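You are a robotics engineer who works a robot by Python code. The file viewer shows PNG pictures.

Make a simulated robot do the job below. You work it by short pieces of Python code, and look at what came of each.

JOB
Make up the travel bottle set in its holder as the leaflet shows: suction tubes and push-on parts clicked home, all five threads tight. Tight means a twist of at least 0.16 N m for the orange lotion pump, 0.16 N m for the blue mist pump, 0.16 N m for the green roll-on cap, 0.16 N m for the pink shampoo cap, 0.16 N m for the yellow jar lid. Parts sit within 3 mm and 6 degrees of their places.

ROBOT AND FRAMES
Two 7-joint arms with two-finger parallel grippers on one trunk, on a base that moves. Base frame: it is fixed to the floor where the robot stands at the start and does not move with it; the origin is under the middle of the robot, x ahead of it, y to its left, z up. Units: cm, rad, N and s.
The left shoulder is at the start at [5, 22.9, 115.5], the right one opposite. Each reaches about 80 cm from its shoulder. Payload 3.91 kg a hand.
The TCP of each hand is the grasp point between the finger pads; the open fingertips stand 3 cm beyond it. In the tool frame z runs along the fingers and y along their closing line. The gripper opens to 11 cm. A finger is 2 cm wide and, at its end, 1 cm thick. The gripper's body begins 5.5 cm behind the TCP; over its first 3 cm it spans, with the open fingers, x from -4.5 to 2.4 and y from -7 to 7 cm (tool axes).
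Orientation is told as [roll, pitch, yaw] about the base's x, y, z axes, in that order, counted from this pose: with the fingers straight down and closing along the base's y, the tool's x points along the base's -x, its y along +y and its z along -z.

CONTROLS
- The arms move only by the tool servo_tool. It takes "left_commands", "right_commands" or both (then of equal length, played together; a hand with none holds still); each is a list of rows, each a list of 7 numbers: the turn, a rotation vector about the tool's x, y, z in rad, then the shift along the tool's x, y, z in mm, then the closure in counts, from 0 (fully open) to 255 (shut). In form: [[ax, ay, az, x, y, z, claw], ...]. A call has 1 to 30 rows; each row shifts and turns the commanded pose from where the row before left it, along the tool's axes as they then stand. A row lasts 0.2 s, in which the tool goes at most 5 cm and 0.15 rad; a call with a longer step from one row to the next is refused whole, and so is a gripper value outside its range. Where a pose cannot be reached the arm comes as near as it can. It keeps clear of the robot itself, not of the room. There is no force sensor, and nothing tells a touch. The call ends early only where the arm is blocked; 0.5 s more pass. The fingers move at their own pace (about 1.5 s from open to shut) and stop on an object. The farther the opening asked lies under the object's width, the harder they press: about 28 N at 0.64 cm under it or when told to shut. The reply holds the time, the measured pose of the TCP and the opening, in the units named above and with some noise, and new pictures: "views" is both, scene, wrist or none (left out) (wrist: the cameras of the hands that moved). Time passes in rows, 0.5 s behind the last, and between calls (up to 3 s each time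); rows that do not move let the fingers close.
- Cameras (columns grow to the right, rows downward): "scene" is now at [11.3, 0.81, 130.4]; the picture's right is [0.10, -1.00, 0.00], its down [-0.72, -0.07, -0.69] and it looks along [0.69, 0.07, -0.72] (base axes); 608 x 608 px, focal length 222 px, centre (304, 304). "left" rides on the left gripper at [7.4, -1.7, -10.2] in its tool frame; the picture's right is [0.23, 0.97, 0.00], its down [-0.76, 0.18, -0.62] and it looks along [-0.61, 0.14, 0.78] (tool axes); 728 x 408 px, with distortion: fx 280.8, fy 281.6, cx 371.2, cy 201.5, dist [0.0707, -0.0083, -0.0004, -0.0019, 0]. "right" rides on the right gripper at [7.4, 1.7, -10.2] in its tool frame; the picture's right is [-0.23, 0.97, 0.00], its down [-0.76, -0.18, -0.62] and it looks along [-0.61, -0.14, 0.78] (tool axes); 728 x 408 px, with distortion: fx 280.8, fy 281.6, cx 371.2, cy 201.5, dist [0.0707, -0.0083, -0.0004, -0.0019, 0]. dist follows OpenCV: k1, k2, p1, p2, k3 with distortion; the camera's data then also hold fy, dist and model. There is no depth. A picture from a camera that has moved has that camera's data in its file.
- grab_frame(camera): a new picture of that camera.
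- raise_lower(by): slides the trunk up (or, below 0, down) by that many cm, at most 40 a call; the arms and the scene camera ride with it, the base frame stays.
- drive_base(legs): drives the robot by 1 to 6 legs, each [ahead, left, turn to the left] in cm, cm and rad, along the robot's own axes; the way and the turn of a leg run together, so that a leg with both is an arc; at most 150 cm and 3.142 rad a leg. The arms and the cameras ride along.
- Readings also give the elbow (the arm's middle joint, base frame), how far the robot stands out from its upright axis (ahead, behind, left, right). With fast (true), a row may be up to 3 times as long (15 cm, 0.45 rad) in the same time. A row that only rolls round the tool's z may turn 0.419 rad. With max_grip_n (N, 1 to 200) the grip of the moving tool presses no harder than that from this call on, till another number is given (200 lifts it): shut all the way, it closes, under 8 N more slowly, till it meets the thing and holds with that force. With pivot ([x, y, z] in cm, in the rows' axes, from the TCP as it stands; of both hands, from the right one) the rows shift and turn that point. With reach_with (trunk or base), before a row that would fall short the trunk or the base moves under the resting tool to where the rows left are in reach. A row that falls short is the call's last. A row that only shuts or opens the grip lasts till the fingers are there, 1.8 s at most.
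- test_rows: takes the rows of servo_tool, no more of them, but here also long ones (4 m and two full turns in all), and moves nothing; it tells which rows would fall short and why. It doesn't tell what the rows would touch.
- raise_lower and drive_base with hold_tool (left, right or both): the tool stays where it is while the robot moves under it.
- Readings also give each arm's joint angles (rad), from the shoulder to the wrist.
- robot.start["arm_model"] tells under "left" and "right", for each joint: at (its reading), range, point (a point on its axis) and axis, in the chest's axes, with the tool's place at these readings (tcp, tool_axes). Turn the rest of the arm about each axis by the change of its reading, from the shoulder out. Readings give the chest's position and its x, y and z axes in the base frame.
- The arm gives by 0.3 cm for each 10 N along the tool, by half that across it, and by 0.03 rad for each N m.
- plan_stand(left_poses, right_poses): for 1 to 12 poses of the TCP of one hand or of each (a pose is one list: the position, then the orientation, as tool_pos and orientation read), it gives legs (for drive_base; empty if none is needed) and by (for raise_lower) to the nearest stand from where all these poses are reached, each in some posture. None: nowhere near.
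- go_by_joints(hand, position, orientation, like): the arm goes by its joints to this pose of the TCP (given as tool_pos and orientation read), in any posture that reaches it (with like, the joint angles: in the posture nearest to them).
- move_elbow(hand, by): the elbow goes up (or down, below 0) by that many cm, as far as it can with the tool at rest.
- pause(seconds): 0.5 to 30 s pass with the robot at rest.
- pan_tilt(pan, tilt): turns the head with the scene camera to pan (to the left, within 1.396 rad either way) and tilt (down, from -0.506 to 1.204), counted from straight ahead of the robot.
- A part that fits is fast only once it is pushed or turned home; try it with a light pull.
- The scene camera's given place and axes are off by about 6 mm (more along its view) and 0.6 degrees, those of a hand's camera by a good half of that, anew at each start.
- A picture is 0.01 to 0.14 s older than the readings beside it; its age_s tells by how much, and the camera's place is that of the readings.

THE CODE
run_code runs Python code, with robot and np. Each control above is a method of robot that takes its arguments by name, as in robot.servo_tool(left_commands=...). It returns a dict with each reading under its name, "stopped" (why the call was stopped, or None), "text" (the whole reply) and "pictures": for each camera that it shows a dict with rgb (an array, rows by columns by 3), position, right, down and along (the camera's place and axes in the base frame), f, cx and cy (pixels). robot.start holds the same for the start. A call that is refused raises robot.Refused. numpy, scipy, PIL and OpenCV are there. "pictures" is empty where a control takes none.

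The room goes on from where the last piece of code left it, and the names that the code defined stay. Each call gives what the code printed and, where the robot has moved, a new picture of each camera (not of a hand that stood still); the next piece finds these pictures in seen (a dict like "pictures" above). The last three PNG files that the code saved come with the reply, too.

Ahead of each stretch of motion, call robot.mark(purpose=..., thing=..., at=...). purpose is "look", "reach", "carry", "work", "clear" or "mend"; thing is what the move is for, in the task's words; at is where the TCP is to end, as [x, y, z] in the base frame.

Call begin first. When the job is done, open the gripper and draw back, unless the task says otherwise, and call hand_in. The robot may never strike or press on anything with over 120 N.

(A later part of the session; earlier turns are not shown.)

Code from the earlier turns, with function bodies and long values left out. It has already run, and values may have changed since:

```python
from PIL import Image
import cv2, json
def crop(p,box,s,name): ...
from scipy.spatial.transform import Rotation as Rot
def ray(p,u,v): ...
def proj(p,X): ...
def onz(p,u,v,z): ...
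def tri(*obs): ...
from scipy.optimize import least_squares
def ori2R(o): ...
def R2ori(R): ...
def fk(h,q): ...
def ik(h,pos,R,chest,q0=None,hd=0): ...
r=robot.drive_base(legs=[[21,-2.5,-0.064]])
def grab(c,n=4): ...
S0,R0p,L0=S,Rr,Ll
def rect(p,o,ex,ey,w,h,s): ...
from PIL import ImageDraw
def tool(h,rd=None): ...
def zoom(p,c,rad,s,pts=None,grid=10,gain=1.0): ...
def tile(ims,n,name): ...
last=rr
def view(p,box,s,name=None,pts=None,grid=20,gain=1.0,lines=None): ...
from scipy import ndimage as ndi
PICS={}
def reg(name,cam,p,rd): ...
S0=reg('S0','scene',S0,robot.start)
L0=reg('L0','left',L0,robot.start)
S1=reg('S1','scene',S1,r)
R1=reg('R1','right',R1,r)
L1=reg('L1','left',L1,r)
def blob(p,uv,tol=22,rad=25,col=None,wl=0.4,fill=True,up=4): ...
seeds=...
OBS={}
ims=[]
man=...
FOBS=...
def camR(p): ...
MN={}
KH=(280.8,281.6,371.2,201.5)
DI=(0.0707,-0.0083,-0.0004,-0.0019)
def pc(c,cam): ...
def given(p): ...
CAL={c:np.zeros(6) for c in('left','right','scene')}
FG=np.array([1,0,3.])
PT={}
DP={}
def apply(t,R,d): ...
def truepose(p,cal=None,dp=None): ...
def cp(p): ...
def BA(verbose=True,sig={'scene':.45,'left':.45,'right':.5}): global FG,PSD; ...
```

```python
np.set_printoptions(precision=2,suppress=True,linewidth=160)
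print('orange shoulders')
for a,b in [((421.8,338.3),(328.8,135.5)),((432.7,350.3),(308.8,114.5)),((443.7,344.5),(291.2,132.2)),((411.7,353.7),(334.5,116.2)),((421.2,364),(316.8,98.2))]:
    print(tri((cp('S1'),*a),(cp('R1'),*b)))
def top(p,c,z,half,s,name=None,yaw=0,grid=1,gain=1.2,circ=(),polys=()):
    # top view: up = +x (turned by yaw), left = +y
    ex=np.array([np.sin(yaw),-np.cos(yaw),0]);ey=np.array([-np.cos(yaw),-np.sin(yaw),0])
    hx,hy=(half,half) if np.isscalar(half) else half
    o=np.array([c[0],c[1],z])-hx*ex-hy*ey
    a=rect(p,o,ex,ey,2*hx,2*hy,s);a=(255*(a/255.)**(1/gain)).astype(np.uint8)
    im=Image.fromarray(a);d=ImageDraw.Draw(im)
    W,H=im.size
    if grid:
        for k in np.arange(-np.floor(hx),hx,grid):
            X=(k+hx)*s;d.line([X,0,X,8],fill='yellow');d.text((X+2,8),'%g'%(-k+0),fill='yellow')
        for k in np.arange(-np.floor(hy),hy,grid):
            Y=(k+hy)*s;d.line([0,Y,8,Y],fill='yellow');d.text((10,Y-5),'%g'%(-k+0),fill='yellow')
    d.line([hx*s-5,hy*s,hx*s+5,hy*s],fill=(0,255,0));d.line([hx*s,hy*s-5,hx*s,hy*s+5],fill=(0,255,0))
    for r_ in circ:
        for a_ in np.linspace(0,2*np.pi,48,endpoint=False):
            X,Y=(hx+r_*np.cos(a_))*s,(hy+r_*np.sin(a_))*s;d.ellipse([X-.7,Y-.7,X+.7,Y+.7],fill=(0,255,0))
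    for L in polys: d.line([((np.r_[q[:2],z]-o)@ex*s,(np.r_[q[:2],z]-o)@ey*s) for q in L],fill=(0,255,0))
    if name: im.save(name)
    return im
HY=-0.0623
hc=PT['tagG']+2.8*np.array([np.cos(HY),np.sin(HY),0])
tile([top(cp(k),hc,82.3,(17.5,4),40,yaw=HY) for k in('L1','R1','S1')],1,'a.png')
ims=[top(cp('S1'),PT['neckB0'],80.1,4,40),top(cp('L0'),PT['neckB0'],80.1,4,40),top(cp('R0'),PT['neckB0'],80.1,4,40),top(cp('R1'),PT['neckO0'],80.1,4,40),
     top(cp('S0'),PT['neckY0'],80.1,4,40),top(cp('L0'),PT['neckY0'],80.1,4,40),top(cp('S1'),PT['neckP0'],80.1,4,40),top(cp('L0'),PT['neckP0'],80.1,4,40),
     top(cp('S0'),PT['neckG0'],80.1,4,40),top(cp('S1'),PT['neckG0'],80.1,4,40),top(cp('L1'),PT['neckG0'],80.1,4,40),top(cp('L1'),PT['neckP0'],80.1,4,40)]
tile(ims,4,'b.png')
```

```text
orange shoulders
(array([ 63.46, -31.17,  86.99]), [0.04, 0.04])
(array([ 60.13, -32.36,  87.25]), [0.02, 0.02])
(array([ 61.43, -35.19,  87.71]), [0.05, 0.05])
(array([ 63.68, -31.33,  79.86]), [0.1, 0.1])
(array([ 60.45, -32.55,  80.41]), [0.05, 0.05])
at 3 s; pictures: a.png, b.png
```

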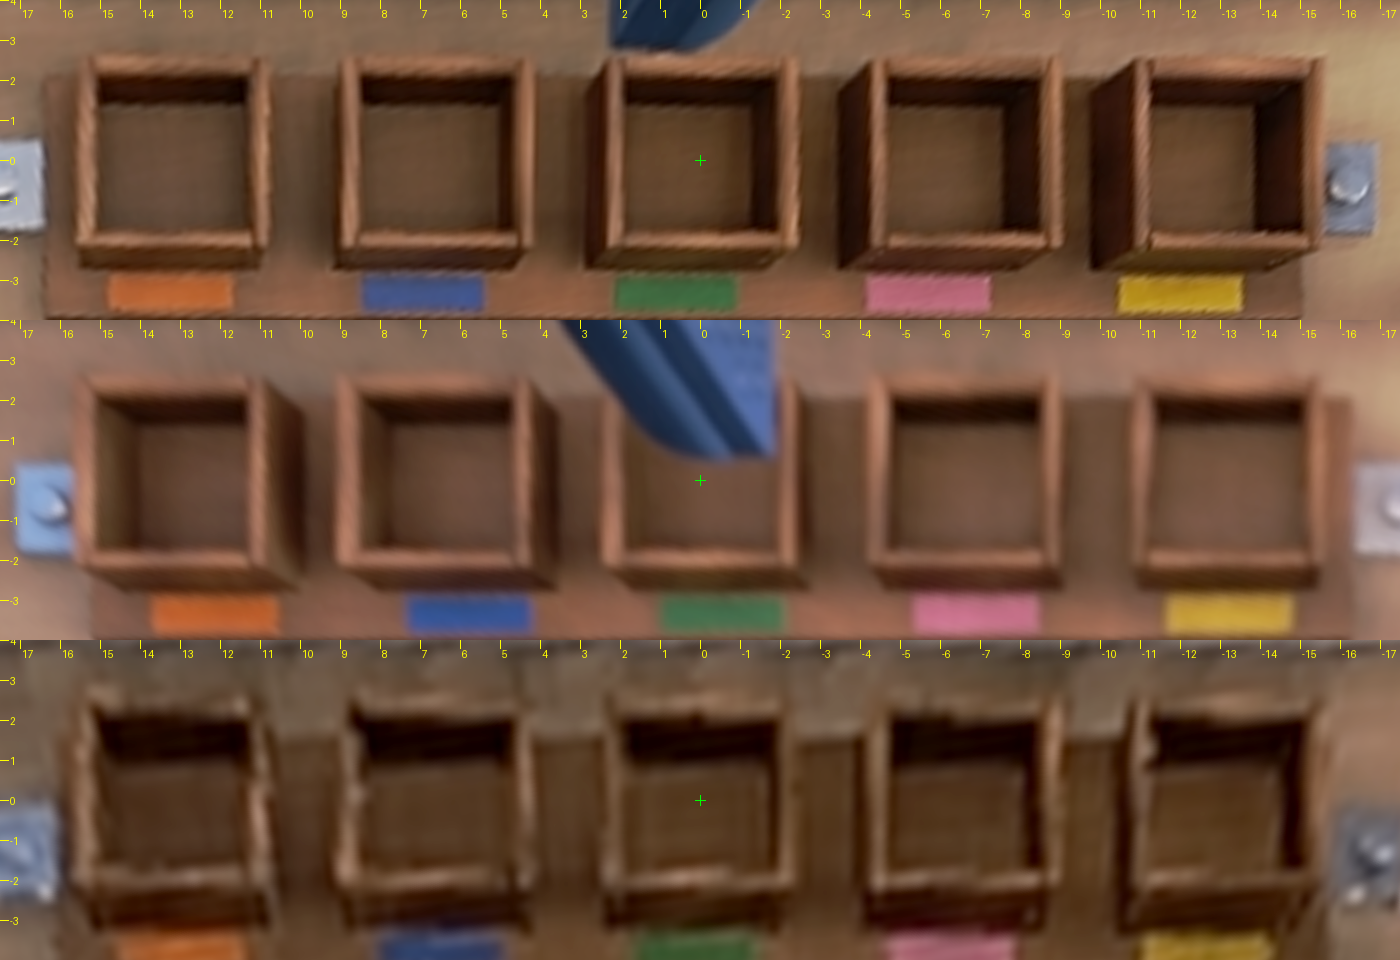

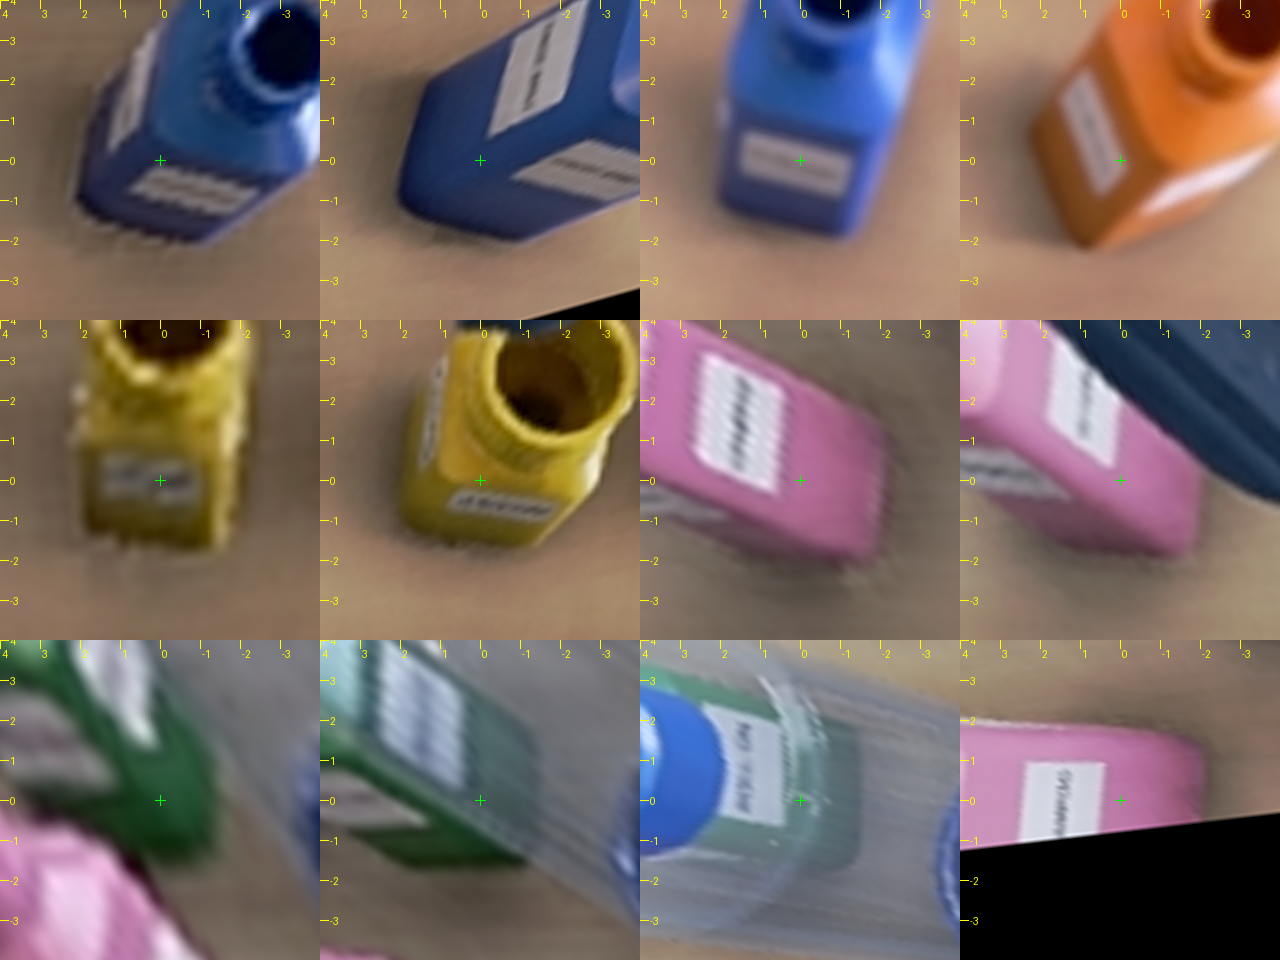

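```python
from scipy.spatial.transform import Slerp
ZT=80.1
ux=np.array([np.cos(HY),np.sin(HY),0]);uy=np.array([-np.sin(HY),np.cos(HY),0])
PK={n:np.array([68.25,-9.10,0])+uy*6.6*k for n,k in zip('OBGPY',(2,1,0,-1,-2))}
def mount(h): return apply(*MN[h],CAL[h])
def toolpose(p):
    if isinstance(p,str):p=PICS[p]
    t,R=truepose(p);mt,mR=mount(p['cam']);Rt=R@mR.T;return t-Rt@mt,Rt
def cnt(op): return float(np.clip(255*(1-op/11.0),0,255))
CMD={};GR={'left':0.,'right':0.};LOG=[]
for h,k in(('left','L1'),('right','R1')):
    t,R=toolpose(k);CMD[h]=dict(p=t,yaw=-0.0665,tilt=np.zeros(2));print(h,t,R2ori(R))
def Rof(yaw,tilt=(0,0)): return Rot.from_rotvec([tilt[0],tilt[1],0]).as_matrix()@ori2R([0,0,yaw])
def path(h,pts,yaw=None,op=None,tilt=None,v=3.6,w=0.14,rnd=2.5,ys=(0,1),gs=(0,1),acc=1.3,n=None):
    c=CMD[h];Pn=np.array([c['p']]+[np.array(q,float) for q in pts]);y0=c['yaw'];y1=y0 if yaw is None else yaw
    t0=c['tilt'];t1=t0 if tilt is None else np.array(tilt,float)
    D=[Pn[0]]
    for i in range(1,len(Pn)-1):
        a,b,e=Pn[i-1],Pn[i],Pn[i+1];la,lb=np.linalg.norm(b-a),np.linalg.norm(e-b)
        r0=min(rnd,la*(.9 if i==1 else .5));r1=min(rnd*2,lb*(.9 if i==len(Pn)-2 else .5))
        if lb<la: r0=min(rnd*2,la*(.9 if i==1 else .5));r1=min(rnd,lb*(.9 if i==len(Pn)-2 else .5))
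        A=b+(a-b)/la*r0;B=b+(e-b)/lb*r1
        D+=[(1-s)**2*A+2*s*(1-s)*b+s*s*B for s in np.linspace(0,1,12)]
    D=np.array(D+[Pn[-1]]);sl=np.r_[0,np.cumsum(np.linalg.norm(np.diff(D,axis=0),axis=1))];L=sl[-1]
    g0=GR[h];g1=g0 if op is None else cnt(op)
    def gen(N):
        k=max(1,min(int(np.ceil(v/acc)),N//2));vv=np.minimum(np.minimum(np.arange(1,N+1),np.arange(N,0,-1)),k+.0);s=np.r_[0,np.cumsum(vv)]/vv.sum()
        P_=np.stack([np.interp(s*L,sl,D[:,j]) for j in range(3)],1) if L>1e-9 else np.repeat(D[:1],N+1,0)
        u=np.clip((s-ys[0])/(ys[1]-ys[0]),0,1);Rs=[Rof(y0+(y1-y0)*a,t0+(t1-t0)*a) for a in u]
        g=g0+(g1-g0)*(s[1:]>gs[0])
        rows=[np.r_[Rot.from_matrix(Rs[i].T@Rs[i+1]).as_rotvec(),10*Rs[i].T@(P_[i+1]-P_[i]),g[i]] for i in range(N)]
        return np.array(rows)
    N=n or 1
    while True:
        rows=gen(N)
        st=np.linalg.norm(rows[:,3:6],axis=1)
        if st.max()<=v*10+1e-6 and np.linalg.norm(rows[:,:3],axis=1).max()<=w+1e-6 and st[0]<=acc*10+1e-6 and abs(y1-y0)/N<3:break
        N+=1
    return rows,dict(p=Pn[-1].copy(),yaw=y1,tilt=t1),g1
def fmt(rows): return [[float(round(x,5)) for x in r_[:6]]+[int(round(r_[6]))] for r_ in rows]
def run(plans,**kw):
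    global last
    N=max(len(p[0]) for p in plans.values());cm={}
    for h,(rows,_,g) in plans.items():
        cm[h]=np.vstack([rows]+[np.r_[np.zeros(6),g][None]]*(N-len(rows)))
    for i in range(0,N,30):
        rr=robot.servo_tool(**{h+'_commands':fmt(cm[h][i:i+30]) for h in cm},**kw);last=rr
        if rr['stopped']: print('STOPPED',rr['stopped'],rr['text']);break
    for h,(rows,c,g) in plans.items():
        CMD[h]=c;GR[h]=g
        o=np.array(rr[h+'_orientation']);dR=Rot.from_matrix(ori2R(o)@Rof(c['yaw'],c['tilt']).T).as_rotvec()
        LOG.append((h,c['p'].copy(),c['yaw'],{k:v for k,v in rr.items() if k not in('pictures','text')}))
        print(h,'t=%.1f'%rr['time'],'n',N,'cmd',c['p'].round(2),'yaw %.3f'%c['yaw'],'read-cmd',(np.array(rr[h+'_tool_pos'])-c['p']).round(2),(dR*1000).round(0),'open',rr[h+'_opening'],'q',rr[h+'_joint angles'])
    return rr
def go(h,pts,kw={},**k): return run({h:path(h,pts,**k)},**kw)
def test(h,pts,**k):
    rows=path(h,pts,**k)[0];print(len(rows),robot.test_rows(**{h+'_commands':fmt(rows[:30])})['text'])
def snap(h,name,n=4):
    p=reg(name,h,grab(h,n),last)
    if h!='scene':
        p['cmd']=dict(CMD[h]);t,R=toolpose(p);print(name,'tool-cmd',(t-CMD[h]['p']).round(2))
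    return p
test('right',[(62.8,-33.5,95)],yaw=0.37,op=6.5)
robot.mark(purpose='reach',thing='orange bottle',at=[62.8,-33.5,88.3])
go('right',[(62.8,-33.5,95)],yaw=0.37,op=6.5)
snap('right','R2');
```

```text
left [ 60.85   7.21 109.4 ] [-0.    0.   -0.07]
right [ 56.91 -23.55 110.3 ] [ 0.   -0.   -0.07]
8 every row is in reach
right t=5.6 n 8 cmd [ 62.8 -33.5  95. ] yaw 0.370 read-cmd [-0.05 -0.01 -0.08] [ 4. -1. -5.] open 6.57 q [1.401, 1.025, -1.41, 1.874, -1.648, 1.609, -2.733]
R2 tool-cmd [-0.05  0.03  0.  ]
at 6 s; pictures: scene, right
```

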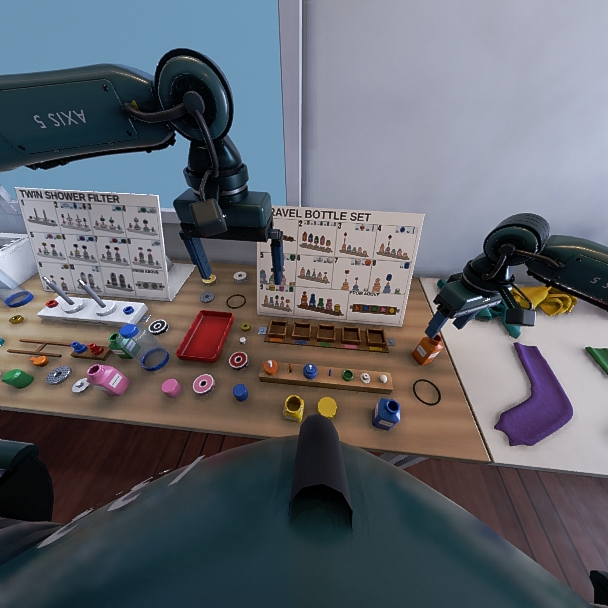

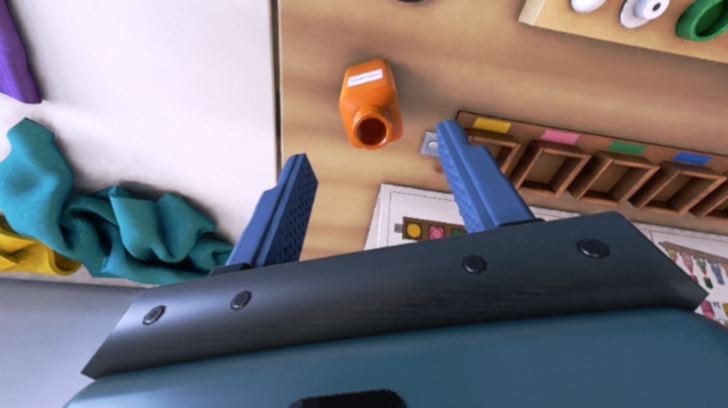

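```python
def lab_of(p):
    return cv2.cvtColor(p['rgb'].astype(np.float32)/255,cv2.COLOR_RGB2LAB)
def circfit(p,c,z,r,win=0.25,sign=0,arcs=None,fixr=False,it=3,wl=1.0,ch=None):
    lab=lab_of(p)*np.float32([wl,1,1]);c=np.array(c[:2],float)
    an=np.linspace(0,2*np.pi,90,endpoint=False)
    if arcs is not None:
        dg=np.degrees(an);an=an[np.any([((dg-a)%360)<=(b-a) for a,b in arcs],0)]
    dv=np.stack([np.cos(an),np.sin(an)],1)
    for k in range(it):
        w_=win if k==0 else max(win*.6,.08);rs=np.arange(r-w_-.03,r+w_+.03,.01)
        X=np.concatenate([c+dv[:,None]*rs[None,:,None],np.full((len(an),len(rs),1),z)],2)
        uv=proj(p,X.reshape(-1,3)).reshape(len(an),len(rs),2).astype(np.float32)
        pr=np.stack([ndi.map_coordinates(lab[...,j],[uv[...,1],uv[...,0]],order=3,mode='nearest') for j in range(3)],-1)
        g=ndi.gaussian_filter1d(pr,2.0,axis=1,order=1,mode='nearest')
        m=np.linalg.norm(g,axis=2) if ch is None else g@np.array(ch,float)
        if sign: m=m*(np.sign(g[...,0])==sign)
        j=m[:,3:-3].argmax(1)+3;st=np.maximum(m[np.arange(len(an)),j],1e-3);E=c+dv*rs[j][:,None]
        wt=np.sqrt(np.minimum(st/np.median(st),1.2))
        f=lambda x:wt*(np.linalg.norm(E-x[:2],axis=1)-(r if fixr else x[2]))
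        s=least_squares(f,np.r_[c,r],loss='cauchy',f_scale=.02);c=s.x[:2];r=r if fixr else s.x[2]
    res=np.linalg.norm(E-c,axis=1)-r
    return dict(c=np.r_[c,z],r=r,inl=float((abs(res)<.04).mean()),uv=proj(p,np.r_[c,z]),E=E)
def showc(p,f,half=2.5,s=90,extra=(),yaw=0,gain=1.2):
    return top(p,f['c'],f['c'][2],half,s,circ=(f['r'],)+tuple(extra),yaw=yaw,gain=gain)
def autotags(name,show=None):
    p=cp(name);got=[]
    for n in('tagY','tagP','tagG','tagB','tagO'):
        cs_=proj(p,[PT[n]+a*uy*1.8+b*ux*.55 for a in(-1,1) for b in(-1,1)]);uv=proj(p,PT[n])
        if (PT[n]-p['position'])@p['along']<5 or cs_.min()<2 or cs_[:,0].max()>725 or cs_[:,1].max()>405: continue
        try:c,cs=blob(p,uv,tol=14,rad=int(np.abs(cs_-uv).max()+6))
        except Exception: continue
        W_=np.array([onz(p,*q,PT[n][2]) for q in cs[::3]]);a=(W_-PT[n])@ux;b=(W_-PT[n])@uy
        ok=abs(np.ptp(a)-.85)<.2 and abs(np.ptp(b)-3.0)<.25
        m=cv2.moments(np.stack([a,b],1).astype(np.float32))
        if ok and m['m00']!=0 and abs(m['m00'])>1.9:
            OBS[n][name]=proj(p,PT[n]+ux*m['m10']/m['m00']+uy*m['m01']/m['m00']);got.append((n,(OBS[n][name]-uv).round(1).tolist()))
    print(name,got)
autotags('R2')
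p=cp('R2');f=circfit(p,PT['neckO0'],88.75,0.85,sign=1);print(f['c'],f['r'],f['inl'])
tile([showc(p,f,3,80,yaw=.37),top(p,f['c'],87.3,3,80,yaw=.37),top(p,f['c'],ZT,3,80,yaw=.37)],3,'a.png')
pts=[proj(p,PT[n]) for n in('rBR','noz','lfBR','lfY','plR','hous')]
t,R=toolpose('R2');fp=[proj(p,t+R@np.array([sx*FG[0],sy*(6.57/2+FG[1]),FG[2]])) for sx in(1,-1) for sy in(-1,1)]
view(p,(280,0,720,250),3,'b.png',pts=pts+fp)
```

```text
R2 [('tagY', [-1.8, 1.0]), ('tagP', [-1.8, 0.8]), ('tagG', [-2.5, 0.7]), ('tagB', [-2.9, 0.1])]
[ 62.9  -33.47  88.75] 0.9053970239896924 0.9555555555555556
at 6 s; pictures: a.png, b.png
```

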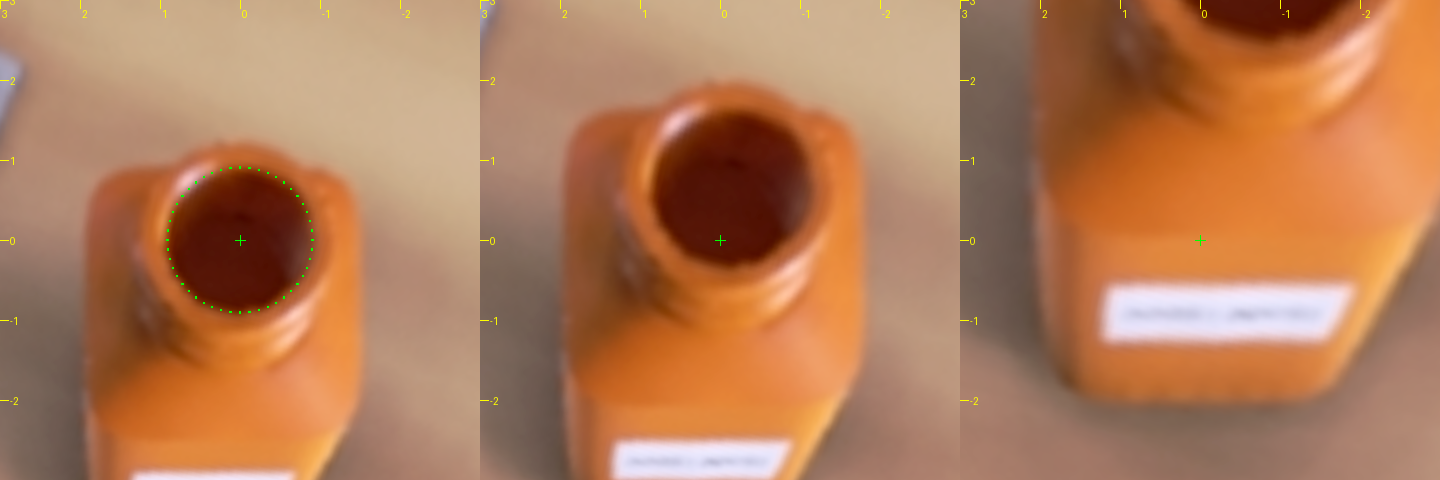

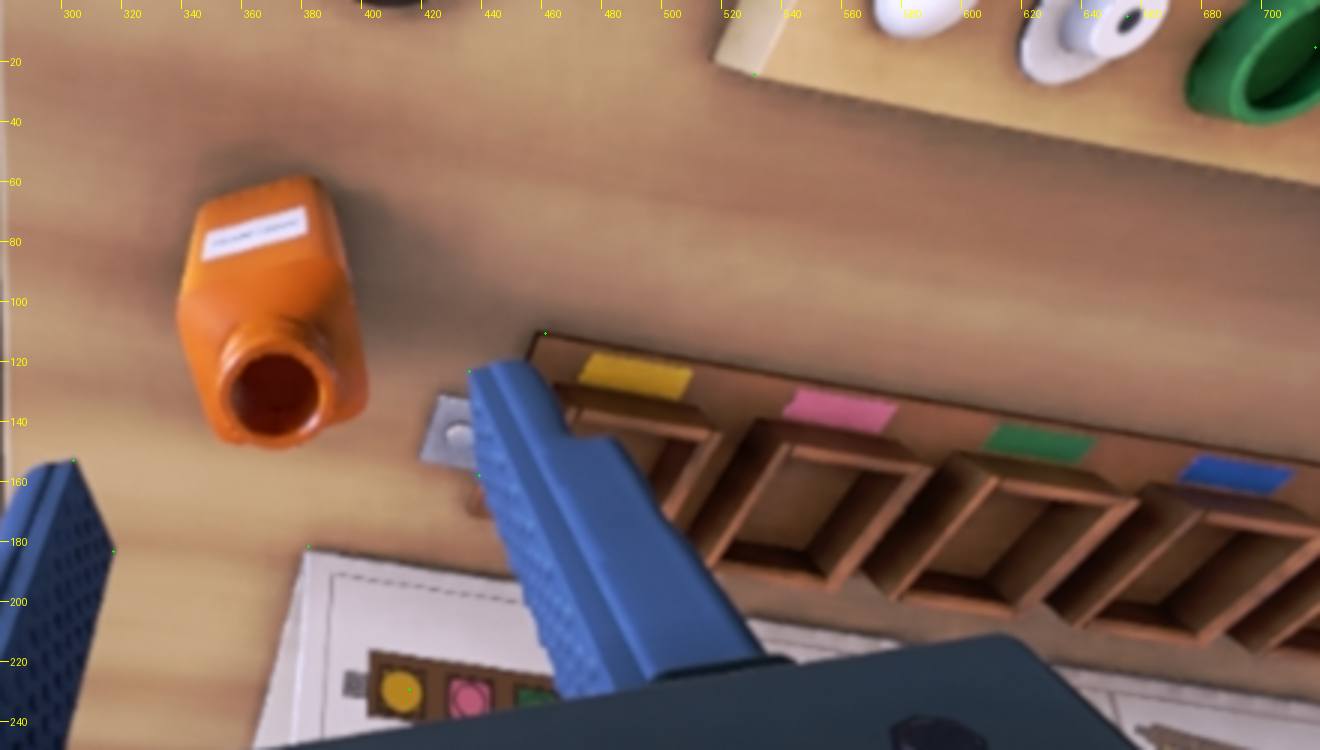

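```python
def add(k,**d):
    for n,uv in d.items(): OBS.setdefault(n,{})[k]=np.array(uv,float)
add('R2',neckO0=f['uv'],lfY=(413.3,230.3),lfBR=(381.7,182.5),noz=(655.7,6.3),rBR=(532,24))
FOBS+=[('right',1,-1,6.57,304.3,152.5),('right',-1,-1,6.57,317.5,183.2),('right',1,1,6.57,435.5,123.2)]
BA()
for n in('neckO0','tagO','tagG','tagY','rBR','plR'):print(n,PT[n],PSD[n])
t,R=toolpose('R2');print(t,R2ori(R), R.T@(PT['neckO0']-t))
p=cp('R2')
tile([top(p,PT['neckO0'],z,3,80,yaw=.37,circ=(0.9,)) for z in(PT['neckO0'][2],86.6,ZT)],3,'a.png')
```

```text
left [ 0.4  -0.11  0.01 -0.01 -0.   -0.  ] sd [0.05 0.06 0.1  0.   0.   0.  ]
right [-0.04  0.1   0.22 -0.   -0.    0.01] sd [0.04 0.06 0.11 0.   0.   0.  ]
scene [ 0.6  -0.33  0.44 -0.    0.01 -0.01] sd [0.16 0.2  0.15 0.   0.   0.  ]
fingers [0.98 0.12 2.98] rms 0.3653110867470353
S0 rms 0.26 [-0.07 -0.05 -0.03 -0.   -0.    0.  ] []
R0 rms 0.36 [-0.01 -0.    0.01  0.    0.   -0.  ] [('noz', [-0.1, 1.5])]
L0 rms 0.35 [ 0.    0.01  0.17 -0.   -0.   -0.  ] [('cupB', [1.3, 0.7])]
S1 rms 0.32 [ 0.04 -0.    0.01 -0.    0.   -0.  ] []
R1 rms 0.22 [ 0.01  0.   -0.02 -0.   -0.   -0.  ] []
L1 rms 0.31 [ 0.01  0.   -0.01  0.   -0.    0.  ] [('black', [1.0, 0.9])]
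R2 rms 0.18 [-0.03  0.01 -0.01  0.   -0.    0.  ] []
neckO0 [ 62.83 -33.46  88.85] [0.11 0.07 0.19]
tagO [66.25  4.21 80.71] [0.11 0.09 0.18]
tagG [65.46 -8.97 80.65] [0.1  0.08 0.16]
tagY [ 64.62 -22.11  80.65] [0.1  0.07 0.17]
rBR [ 56.97 -23.43  82.78] [0.09 0.07 0.16]
plR [ 63.84 -25.28  80.51] [0.11 0.1  0.19]
[ 62.72 -33.45  94.99] [ 0.   -0.    0.37] [-0.1  -0.07  6.14]
at 6 s; pictures: a.png
```

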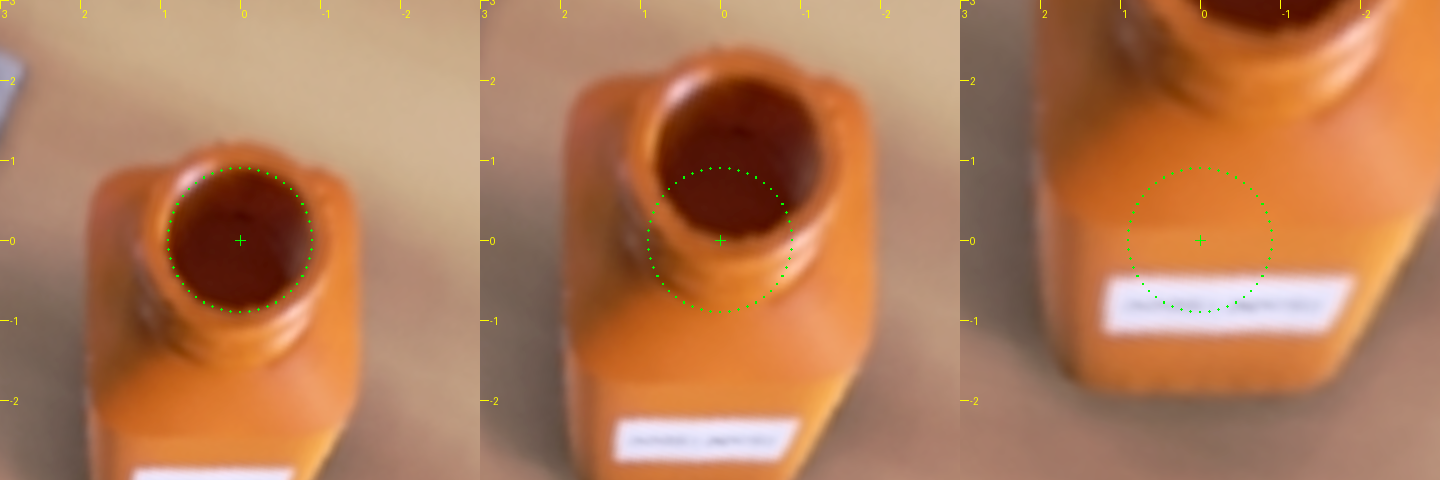

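```python
np.set_printoptions(precision=3,suppress=True,linewidth=160)
TG=np.array([PT['tag'+n] for n in 'OBGPY']);d=TG[0]-TG[4];print(np.arctan2(-d[0],d[1]),np.linalg.norm(d)/4,TG.mean(0))
ims=[]
for z in(82.3,):
  for k in('L1','R1','R2'):
    c=TG.mean(0)+2.9*ux-6.6*uy
    ims.append(top(cp(k),c,z,3,75,yaw=HY,gain=1.5))
  for k in('L1','R1','R2'):
    c=TG.mean(0)+2.9*ux-6.6*uy
    ims.append(top(cp(k),c,80.6,3,75,yaw=HY,gain=1.5))
tile(ims,3,'a.png')
```

```text
-0.061963187099457 6.593428265850121 [65.439 -8.956 80.666]
at 6 s; pictures: a.png
```

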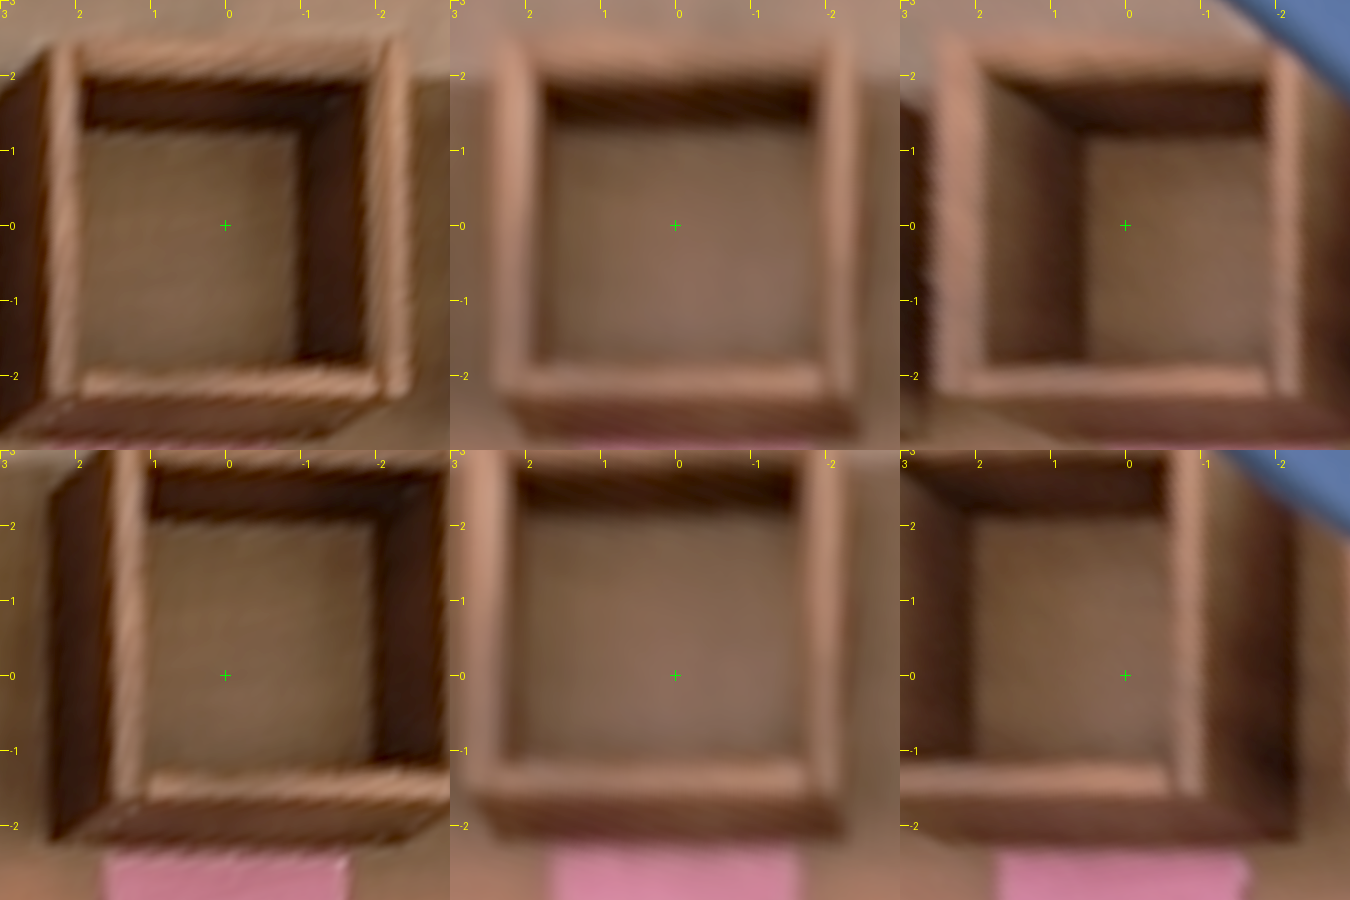

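```python
np.set_printoptions(precision=2,suppress=True,linewidth=160)
def setPK():
    global PK
    m=np.mean([PT['tag'+n] for n in 'OBGPY'],0)
    PK={n:m+3.0*ux+uy*6.6*k for n,k in zip('OBGPY',(2,1,0,-1,-2))}
setPK();print(PK)
def grip(h,op,N=None,rows=1):
    global last
    kw={} if N is None else dict(max_grip_n=N)
    rr=robot.servo_tool(**{h+'_commands':[[0,0,0,0,0,0,int(round(cnt(op)))]]*rows},**kw);GR[h]=cnt(op);last=rr
    print(h,'grip t=%.1f'%rr['time'],'open',rr[h+'_opening'],'read-cmd',(np.array(rr[h+'_tool_pos'])-CMD[h]['p']).round(2),rr['stopped']);return rr
go('right',[(62.9,-33.51,87.7)],op=5.2,v=2.5)
grip('right',0,N=15)
snap('right','R3')
robot.mark(purpose='reach',thing='green bottle',at=[61.3,41.1,87])
test('left',[(61.3,30,101),(61.3,41.1,94.5)],yaw=1.57,op=5.5)
```

```text
{'O': array([69.26,  4.03, 80.67]), 'B': array([68.84, -2.56, 80.67]), 'G': array([68.43, -9.14, 80.67]), 'P': array([ 68.02, -15.73,  80.67]), 'Y': array([ 67.61, -22.32,  80.67])}
right t=6.8 n 4 cmd [ 62.9  -33.51  87.7 ] yaw 0.370 read-cmd [-0.2  -0.1   0.03] [ 3. -3.  0.] open 5.24 q [1.267, 1.009, -1.47, 1.829, -1.766, 1.457, -2.759]
right grip t=7.9 open 3.79 read-cmd [-0.2  -0.12  0.03] None
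R3 tool-cmd [-0.22 -0.09 -0.05]
14 every row is in reach
at 8 s; pictures: scene, right
```

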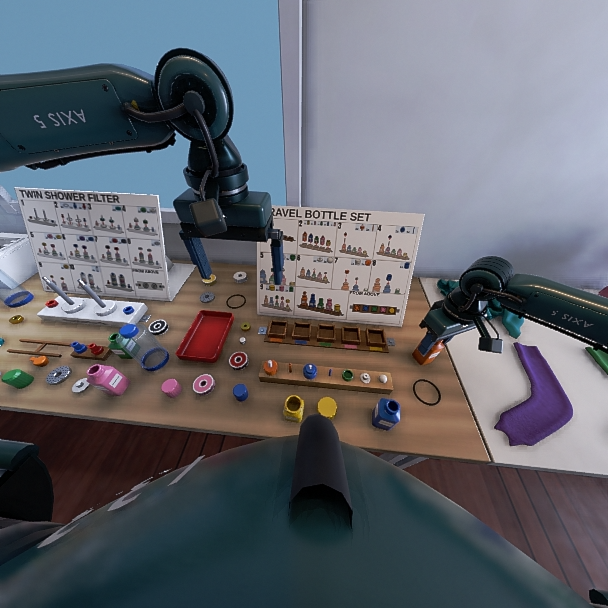

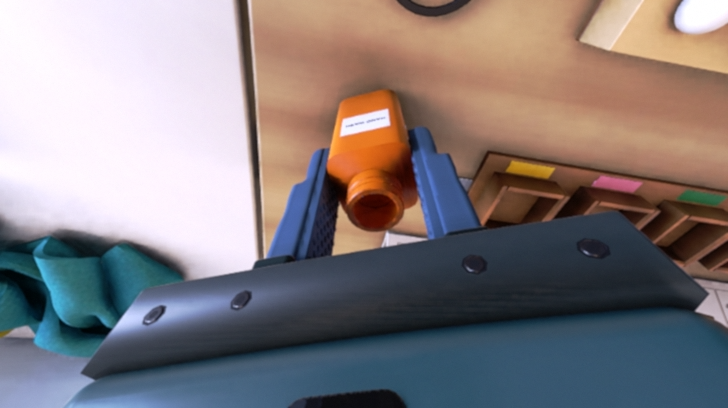

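```python
autotags('R3')
p=cp('R3');f=circfit(p,PT['neckO0'],PT['neckO0'][2],0.9,sign=1);print(f['c'],f['r'],f['inl'])
t,R=toolpose('R3');print(R.T@(f['c']-t))
fp=[proj(p,t+R@np.array([sx*FG[0],sy*(3.79/2+FG[1]),FG[2]])) for sx in(1,-1) for sy in(-1,1)]
tile([showc(p,f,3,80,yaw=.37),top(p,f['c'],86.7,3,80,yaw=.37),top(p,f['c'],ZT,3,80,yaw=.37)],3,'a.png')
view(p,(280,0,728,250),3,'b.png',pts=fp+[proj(p,PT[n]) for n in('rBR','plR','ball','lfBR')])
go('left',[(61.3,36,102),(61.3,41.1,97)],yaw=1.57,op=5.5)
snap('left','L2');
```

```text
R3 [('tagY', [0.7, -0.2])]
[ 62.9  -33.51  88.85] 0.9021116390318213 0.7222222222222222
[-0.24  0.   -1.2 ]
left t=11.1 n 14 cmd [61.3 41.1 97. ] yaw 1.570 read-cmd [-0.04  0.21 -0.06] [-3.  0. -1.] open 5.43 q [1.772, 1.529, -1.768, 1.815, -1.559, 1.571, -1.22]
L2 tool-cmd [-0.01  0.25 -0.13]
at 11 s; pictures: scene, left, a.png, b.png
```

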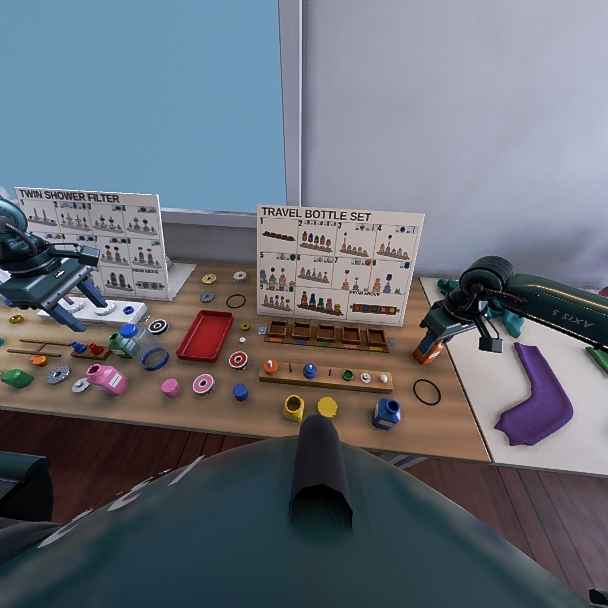

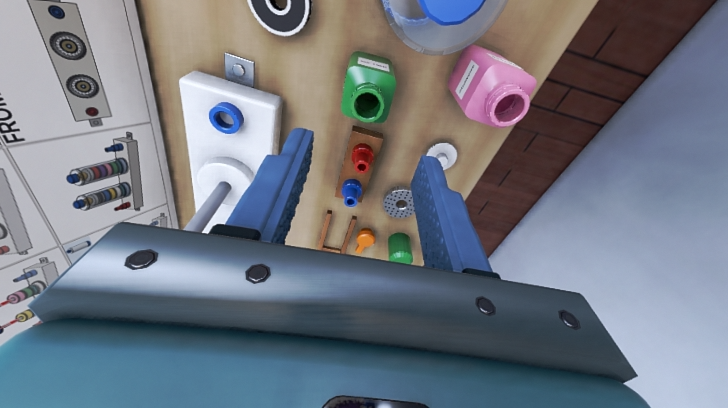

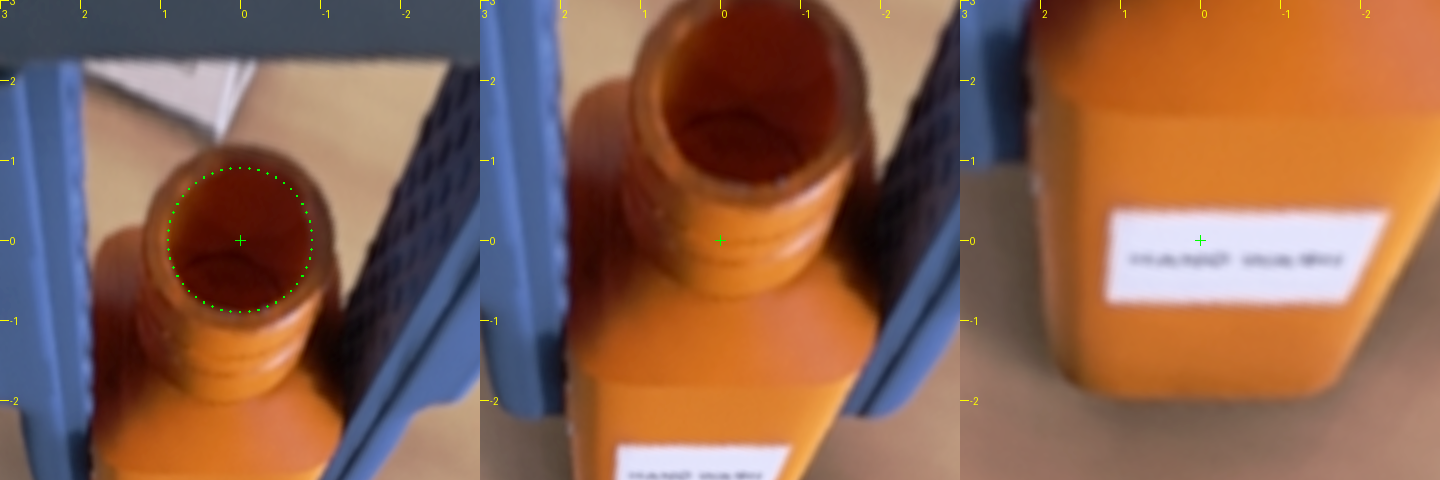

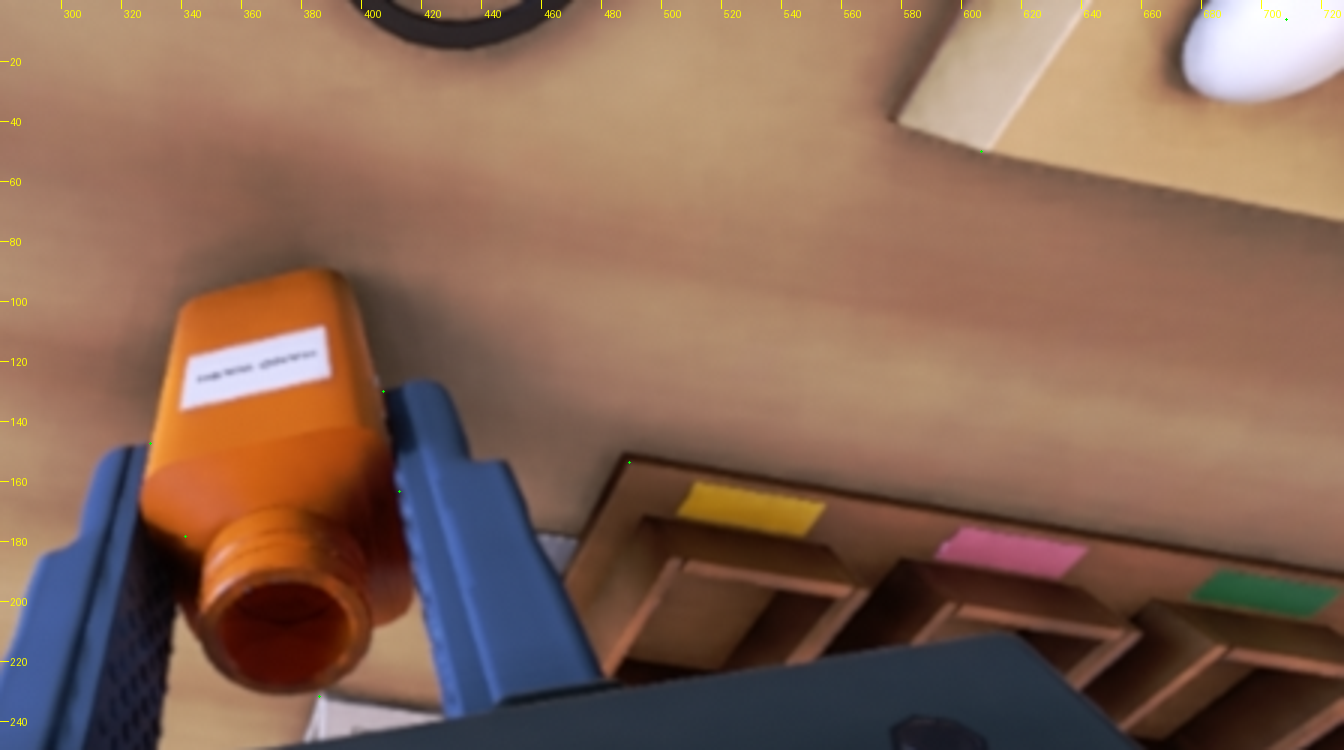

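```python
def fkw(h,rd):
    p,R,_=fk(h,rd[h+'_joint angles']);C=np.array(rd['chest axes']).T
    return np.array(rd['chest position'])+C@p,C@R
for h,cpos,yw,rd in LOG:
    p,R=fkw(h,rd);print(h,cpos,'fk-cmd',p-cpos,'read-cmd',np.array(rd[h+'_tool_pos'])-cpos,rd['chest position'])
held=np.array([-0.21,0,0])
tgt=PK['O']-Rof(HY)@held;tgt[2]=90.9
robot.mark(purpose='carry',thing='orange bottle',at=[tgt[0],tgt[1],88.2])
go('right',[(62.9,-33.5,92.5),(tgt[0],tgt[1],92.5),tgt],yaw=HY,ys=(0.08,.9))
snap('right','R4');autotags('R4')
```

```text
right [ 62.8 -33.5  95. ] fk-cmd [-0.09  0.07  0.06] read-cmd [-0.05 -0.01 -0.08] [20.59, -3.2, 115.68]
right [ 62.9  -33.51  87.7 ] fk-cmd [-0.12 -0.13  0.04] read-cmd [-0.2  -0.1   0.03] [20.6, -3.2, 115.68]
left [61.3 41.1 97. ] fk-cmd [ 0.09  0.14 -0.23] read-cmd [-0.04  0.21 -0.06] [20.66, -3.32, 115.43]
right t=14.3 n 14 cmd [69.05  4.04 90.9 ] yaw -0.062 read-cmd [-0.05 -0.14 -0.24] [ 1. -1. -3.] open 3.79 q [1.389, -0.133, -1.501, 1.068, -1.773, 1.564, -1.95]
R4 tool-cmd [-0.03 -0.13 -0.27]
R4 [('tagP', [0.8, -0.3]), ('tagG', [1.3, -0.6]), ('tagB', [1.3, -0.6]), ('tagO', [0.7, -0.8])]
at 14 s; pictures: scene, right
```

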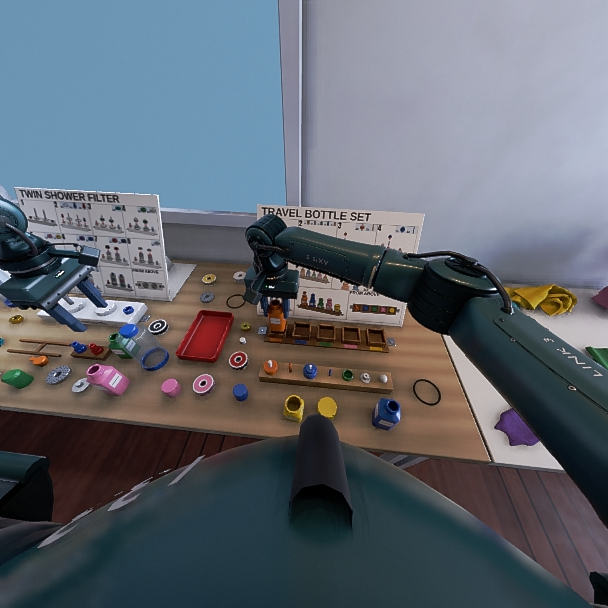

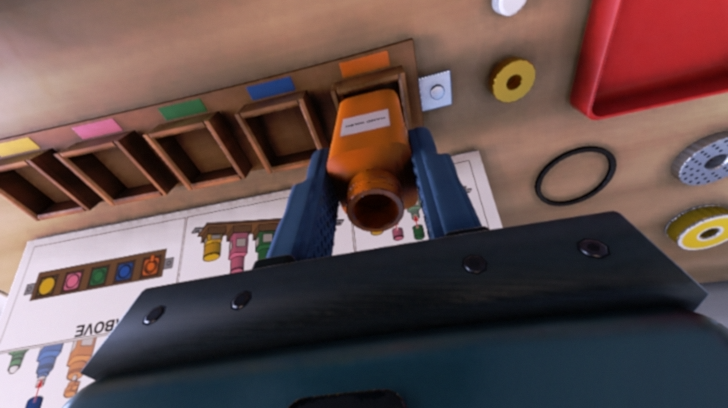

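```python
LM={}
def handmask(p):
    # True where the hand's own body or fingers are in the way
    h=p['cam'];m=np.zeros(p['rgb'].shape[:2],np.uint8)
    if h=='scene':return m
    poly={'right':[(60,408),(80,370),(140,286),(618,208),(728,300),(728,408)],'left':[(0,408),(0,300),(116,220),(585,290),(640,375),(670,408)]}[h]
    cv2.fillPoly(m,[np.array(poly,np.int32)],1)
    mt,mR=mount(h);o=p['rd'][h+'_opening']/2
    for sy in(-1,1):
        Q=np.array([[x,sy*(o+y),z] for x in(-1.1,1.1) for y,z in((0,3.1),(1.1,3.1),(1.8,0.5),(2.2,-5.5),(0,-5.5))])
        cv2.fillConvexPoly(m,cv2.convexHull(pc((Q-mt)@mR,h).astype(np.int32)),1)
    return m
def patch(p,X,nrm,half,s=20,mask=None):
    ex=-uy-nrm*(-uy@nrm);ex/=np.linalg.norm(ex);ey=np.cross(ex,nrm)
    g=(np.arange(int(2*half*s)+1)-int(2*half*s)/2)/s;uu,vv=np.meshgrid(g,g)
    Wd=X+uu.reshape(-1,1)*ex+vv.reshape(-1,1)*ey
    c=(Wd-p['position'])@np.stack([p['right'],p['down'],p['along']],1)
    if c[:,2].min()<2 or (np.abs(c[:,:2]/c[:,2:]).max()>1.6):return None
    uv=pc(c,p['cam']).reshape(uu.shape+(2,)).astype(np.float32)
    H_,W_=p['rgb'].shape[:2];k=int(.35*s);i=uv[k:-k,k:-k]
    if i.min()<0 or i[...,0].max()>W_-1 or i[...,1].max()>H_-1:return None
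    if mask is not None and cv2.remap(mask,i[...,0],i[...,1],cv2.INTER_NEAREST).any():return None
    a=cv2.remap(lab_of(p),uv[...,0],uv[...,1],cv2.INTER_CUBIC,borderMode=cv2.BORDER_REPLICATE)
    return cv2.GaussianBlur(a,(0,0),1.6),ex,ey
def match(name,thr=0.86,win=0.45,verbose=True):
    p=cp(name);mk=handmask(p);got=[];s=20
    for n,(ref,nrm,half) in LM.items():
        if ref==name:continue
        q=cp(ref);o,d=ray(q,*OBS[n][ref]);X=o+d*((PT[n]-o)@nrm)/(d@nrm)
        dv=p['position']-X
        if dv@nrm/np.linalg.norm(dv)<.35:continue
        b=patch(p,X,nrm,half+win,s,mk)
        if b is None:continue
        a=patch(q,X,nrm,half,s)
        if a is None:continue
        c=cv2.matchTemplate(b[0],a[0],cv2.TM_CCOEFF_NORMED);j,i=np.unravel_index(c.argmax(),c.shape)
        if c[j,i]<thr or min(i,j)==0 or j==c.shape[0]-1 or i==c.shape[1]-1:continue
        di=.5*(c[j,i-1]-c[j,i+1])/(c[j,i-1]-2*c[j,i]+c[j,i+1]);dj=.5*(c[j-1,i]-c[j+1,i])/(c[j-1,i]-2*c[j,i]+c[j+1,i])
        Y=X+b[1]*(i+di-(c.shape[1]-1)/2)/s+b[2]*(j+dj-(c.shape[0]-1)/2)/s
        OBS[n][name]=proj(p,Y);got.append(n)
    if verbose:print(name,len(got),[g for g in got if not g.startswith('lf_')])
def newlm(n,ref,X,nrm,half):
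    PT[n]=np.array(X,float);OBS.setdefault(n,{})[ref]=proj(cp(ref),X);LM[n]=(ref,np.array(nrm,float),half)
UP=np.array([0,0,1.])
lx=PT['lfBR']-PT['lfBL'];lx[2]=0;lx/=np.linalg.norm(lx)
lu=PT['lfG']-PT['lfBL'];lu-=lx*(lu@lx);lu/=np.linalg.norm(lu);print(lx,lu)
lu=np.sin(np.radians(34))*ux+np.cos(np.radians(34))*UP;ln=np.cross(lx,lu);print(ln)
p=cp('L1');mk=handmask(p);o=PT['lfG']-lx*((PT['lfG']-PT['lfBL'])@lx)-lu*((PT['lfG']-PT['lfBL'])@lu)
a=rect(p,o+lu*17,lx,-lu,42,17,20);g=cv2.GaussianBlur(cv2.cvtColor(a,cv2.COLOR_RGB2GRAY),(0,0),3)
cs=cv2.goodFeaturesToTrack(g,90,.03,42,blockSize=21)[:,0];k=0
for u,v in cs:
    X=o+lu*(17-v/20)+lx*u/20
    if 1.5<u/20<40.5 and v/20<15.5 and patch(p,X,ln,1.45,20,mk) is not None: newlm('lf_%d'%k,'L1',X,ln,1.0);k+=1
print(k)
for n,ref,hf in[('nut','L1',.75),('red','L1',1.2),('black','L1',1.4),('pink','L0',1.3),('oringB','L1',2.4),('oringR','R1',2.8),('mesh','L2',1.4)]:
    if n=='mesh': add('L2',mesh=(401.5,205))
    LM[n]=(ref,UP,hf)
newlm('tabL','L1',onz(cp('L1'),369.3,119,80.45),UP,1.0);newlm('tabR','R1',onz(cp('R1'),370,130,80.45),UP,1.0)
for k in('R1','R2','R3','R4','L0','R0','L2','S1','S0','L1'):match(k)
BA()
```

```text
[-0.06 -1.    0.  ] [ 0.43 -0.03  0.9 ]
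[-0.83  0.05  0.56]
30
R1 13 ['nut']
R2 1 []
R3 0 []
R4 8 ['nut', 'oringB']
L0 2 ['nut', 'red']
R0 2 ['pink', 'oringR']
L2 0 []
S1 30 ['nut', 'red', 'black', 'pink', 'oringB', 'oringR']
S0 28 ['pink', 'oringR']
L1 0 []
left [ 0.39 -0.09  0.01 -0.   -0.   -0.  ] sd [0.04 0.06 0.1  0.   0.   0.  ]
right [-0.06  0.12  0.22 -0.    0.    0.01] sd [0.03 0.06 0.1  0.   0.   0.  ]
scene [ 0.61 -0.37  0.47 -0.    0.01 -0.01] sd [0.14 0.18 0.13 0.   0.   0.  ]
fingers [0.98 0.12 2.98] rms 0.3722773430809284
S0 rms 0.20 [-0.06 -0.04 -0.03 -0.   -0.    0.  ] []
R0 rms 0.35 [ 0.   -0.01 -0.    0.    0.   -0.  ] [('noz', [-0.1, 1.5])]
L0 rms 0.38 [ 0.02  0.02  0.16 -0.   -0.   -0.  ] [('black', [-0.9, -1.1]), ('cupB', [1.3, 0.7])]
S1 rms 0.26 [ 0.03 -0.    0.01 -0.    0.    0.  ] []
R1 rms 0.17 [ 0.   -0.   -0.02 -0.   -0.   -0.  ] []
L1 rms 0.16 [ 0.01  0.04 -0.03 -0.   -0.    0.  ] []
R2 rms 0.17 [-0.03  0.02 -0.02  0.   -0.    0.  ] []
R3 rms 0.04 [ 0.01 -0.02 -0.01 -0.   -0.   -0.  ] []
L2 rms 0.02 [ 0.01  0.   -0.    0.   -0.   -0.  ] []
R4 rms 0.06 [-0.01 -0.03  0.03  0.   -0.    0.  ] []
at 14 s; pictures: none, as the robot has not moved
```

```python
setPK()
t,R=toolpose('R4');print('tool',t,R2ori(R),'cmd',CMD['right']['p'])
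p=cp('R4')
def inhand(name,zt,r,**k):
    p=cp(name);t,R=toolpose(name);c=t+R@np.array([k.pop('x0',0),0,zt])
    f=circfit(p,c,c[2],r,**k);f['tool']=R.T@(f['c']-t);return f
f=inhand('R4',-1.2,.9,x0=-.2,sign=1);print(f['tool'],f['r'],f['inl'])
foot=t+R@np.array([-0.21,0,7.55]);print('foot',foot,'pocket',PK['O'])
def sq(c,hw,yaw=HY):
    a=np.array([np.cos(yaw),np.sin(yaw),0]);b=np.array([-a[1],a[0],0]);return [c+a*hw*i+b*hw*j for i,j in((1,1),(1,-1),(-1,-1),(-1,1),(1,1))]
tile([top(p,foot,foot[2],3.2,75,yaw=HY,polys=[sq(foot,1.9)]),top(p,PK['O'],82.4,3.2,75,yaw=HY,polys=[sq(PK['O'],2.32)]),top(p,PK['B'],82.4,3.2,75,yaw=HY,polys=[sq(PK['B'],2.32)])],3,'a.png')
```

```text
tool [69.    3.89 90.66] [ 0.    0.   -0.06] cmd [69.05  4.04 90.9 ]
[-0.31  0.03 -1.2 ] 0.9438924582843181 0.6555555555555556
foot [69.21  3.88 83.11] pocket [69.23  4.07 80.65]
at 14 s; pictures: a.png
```

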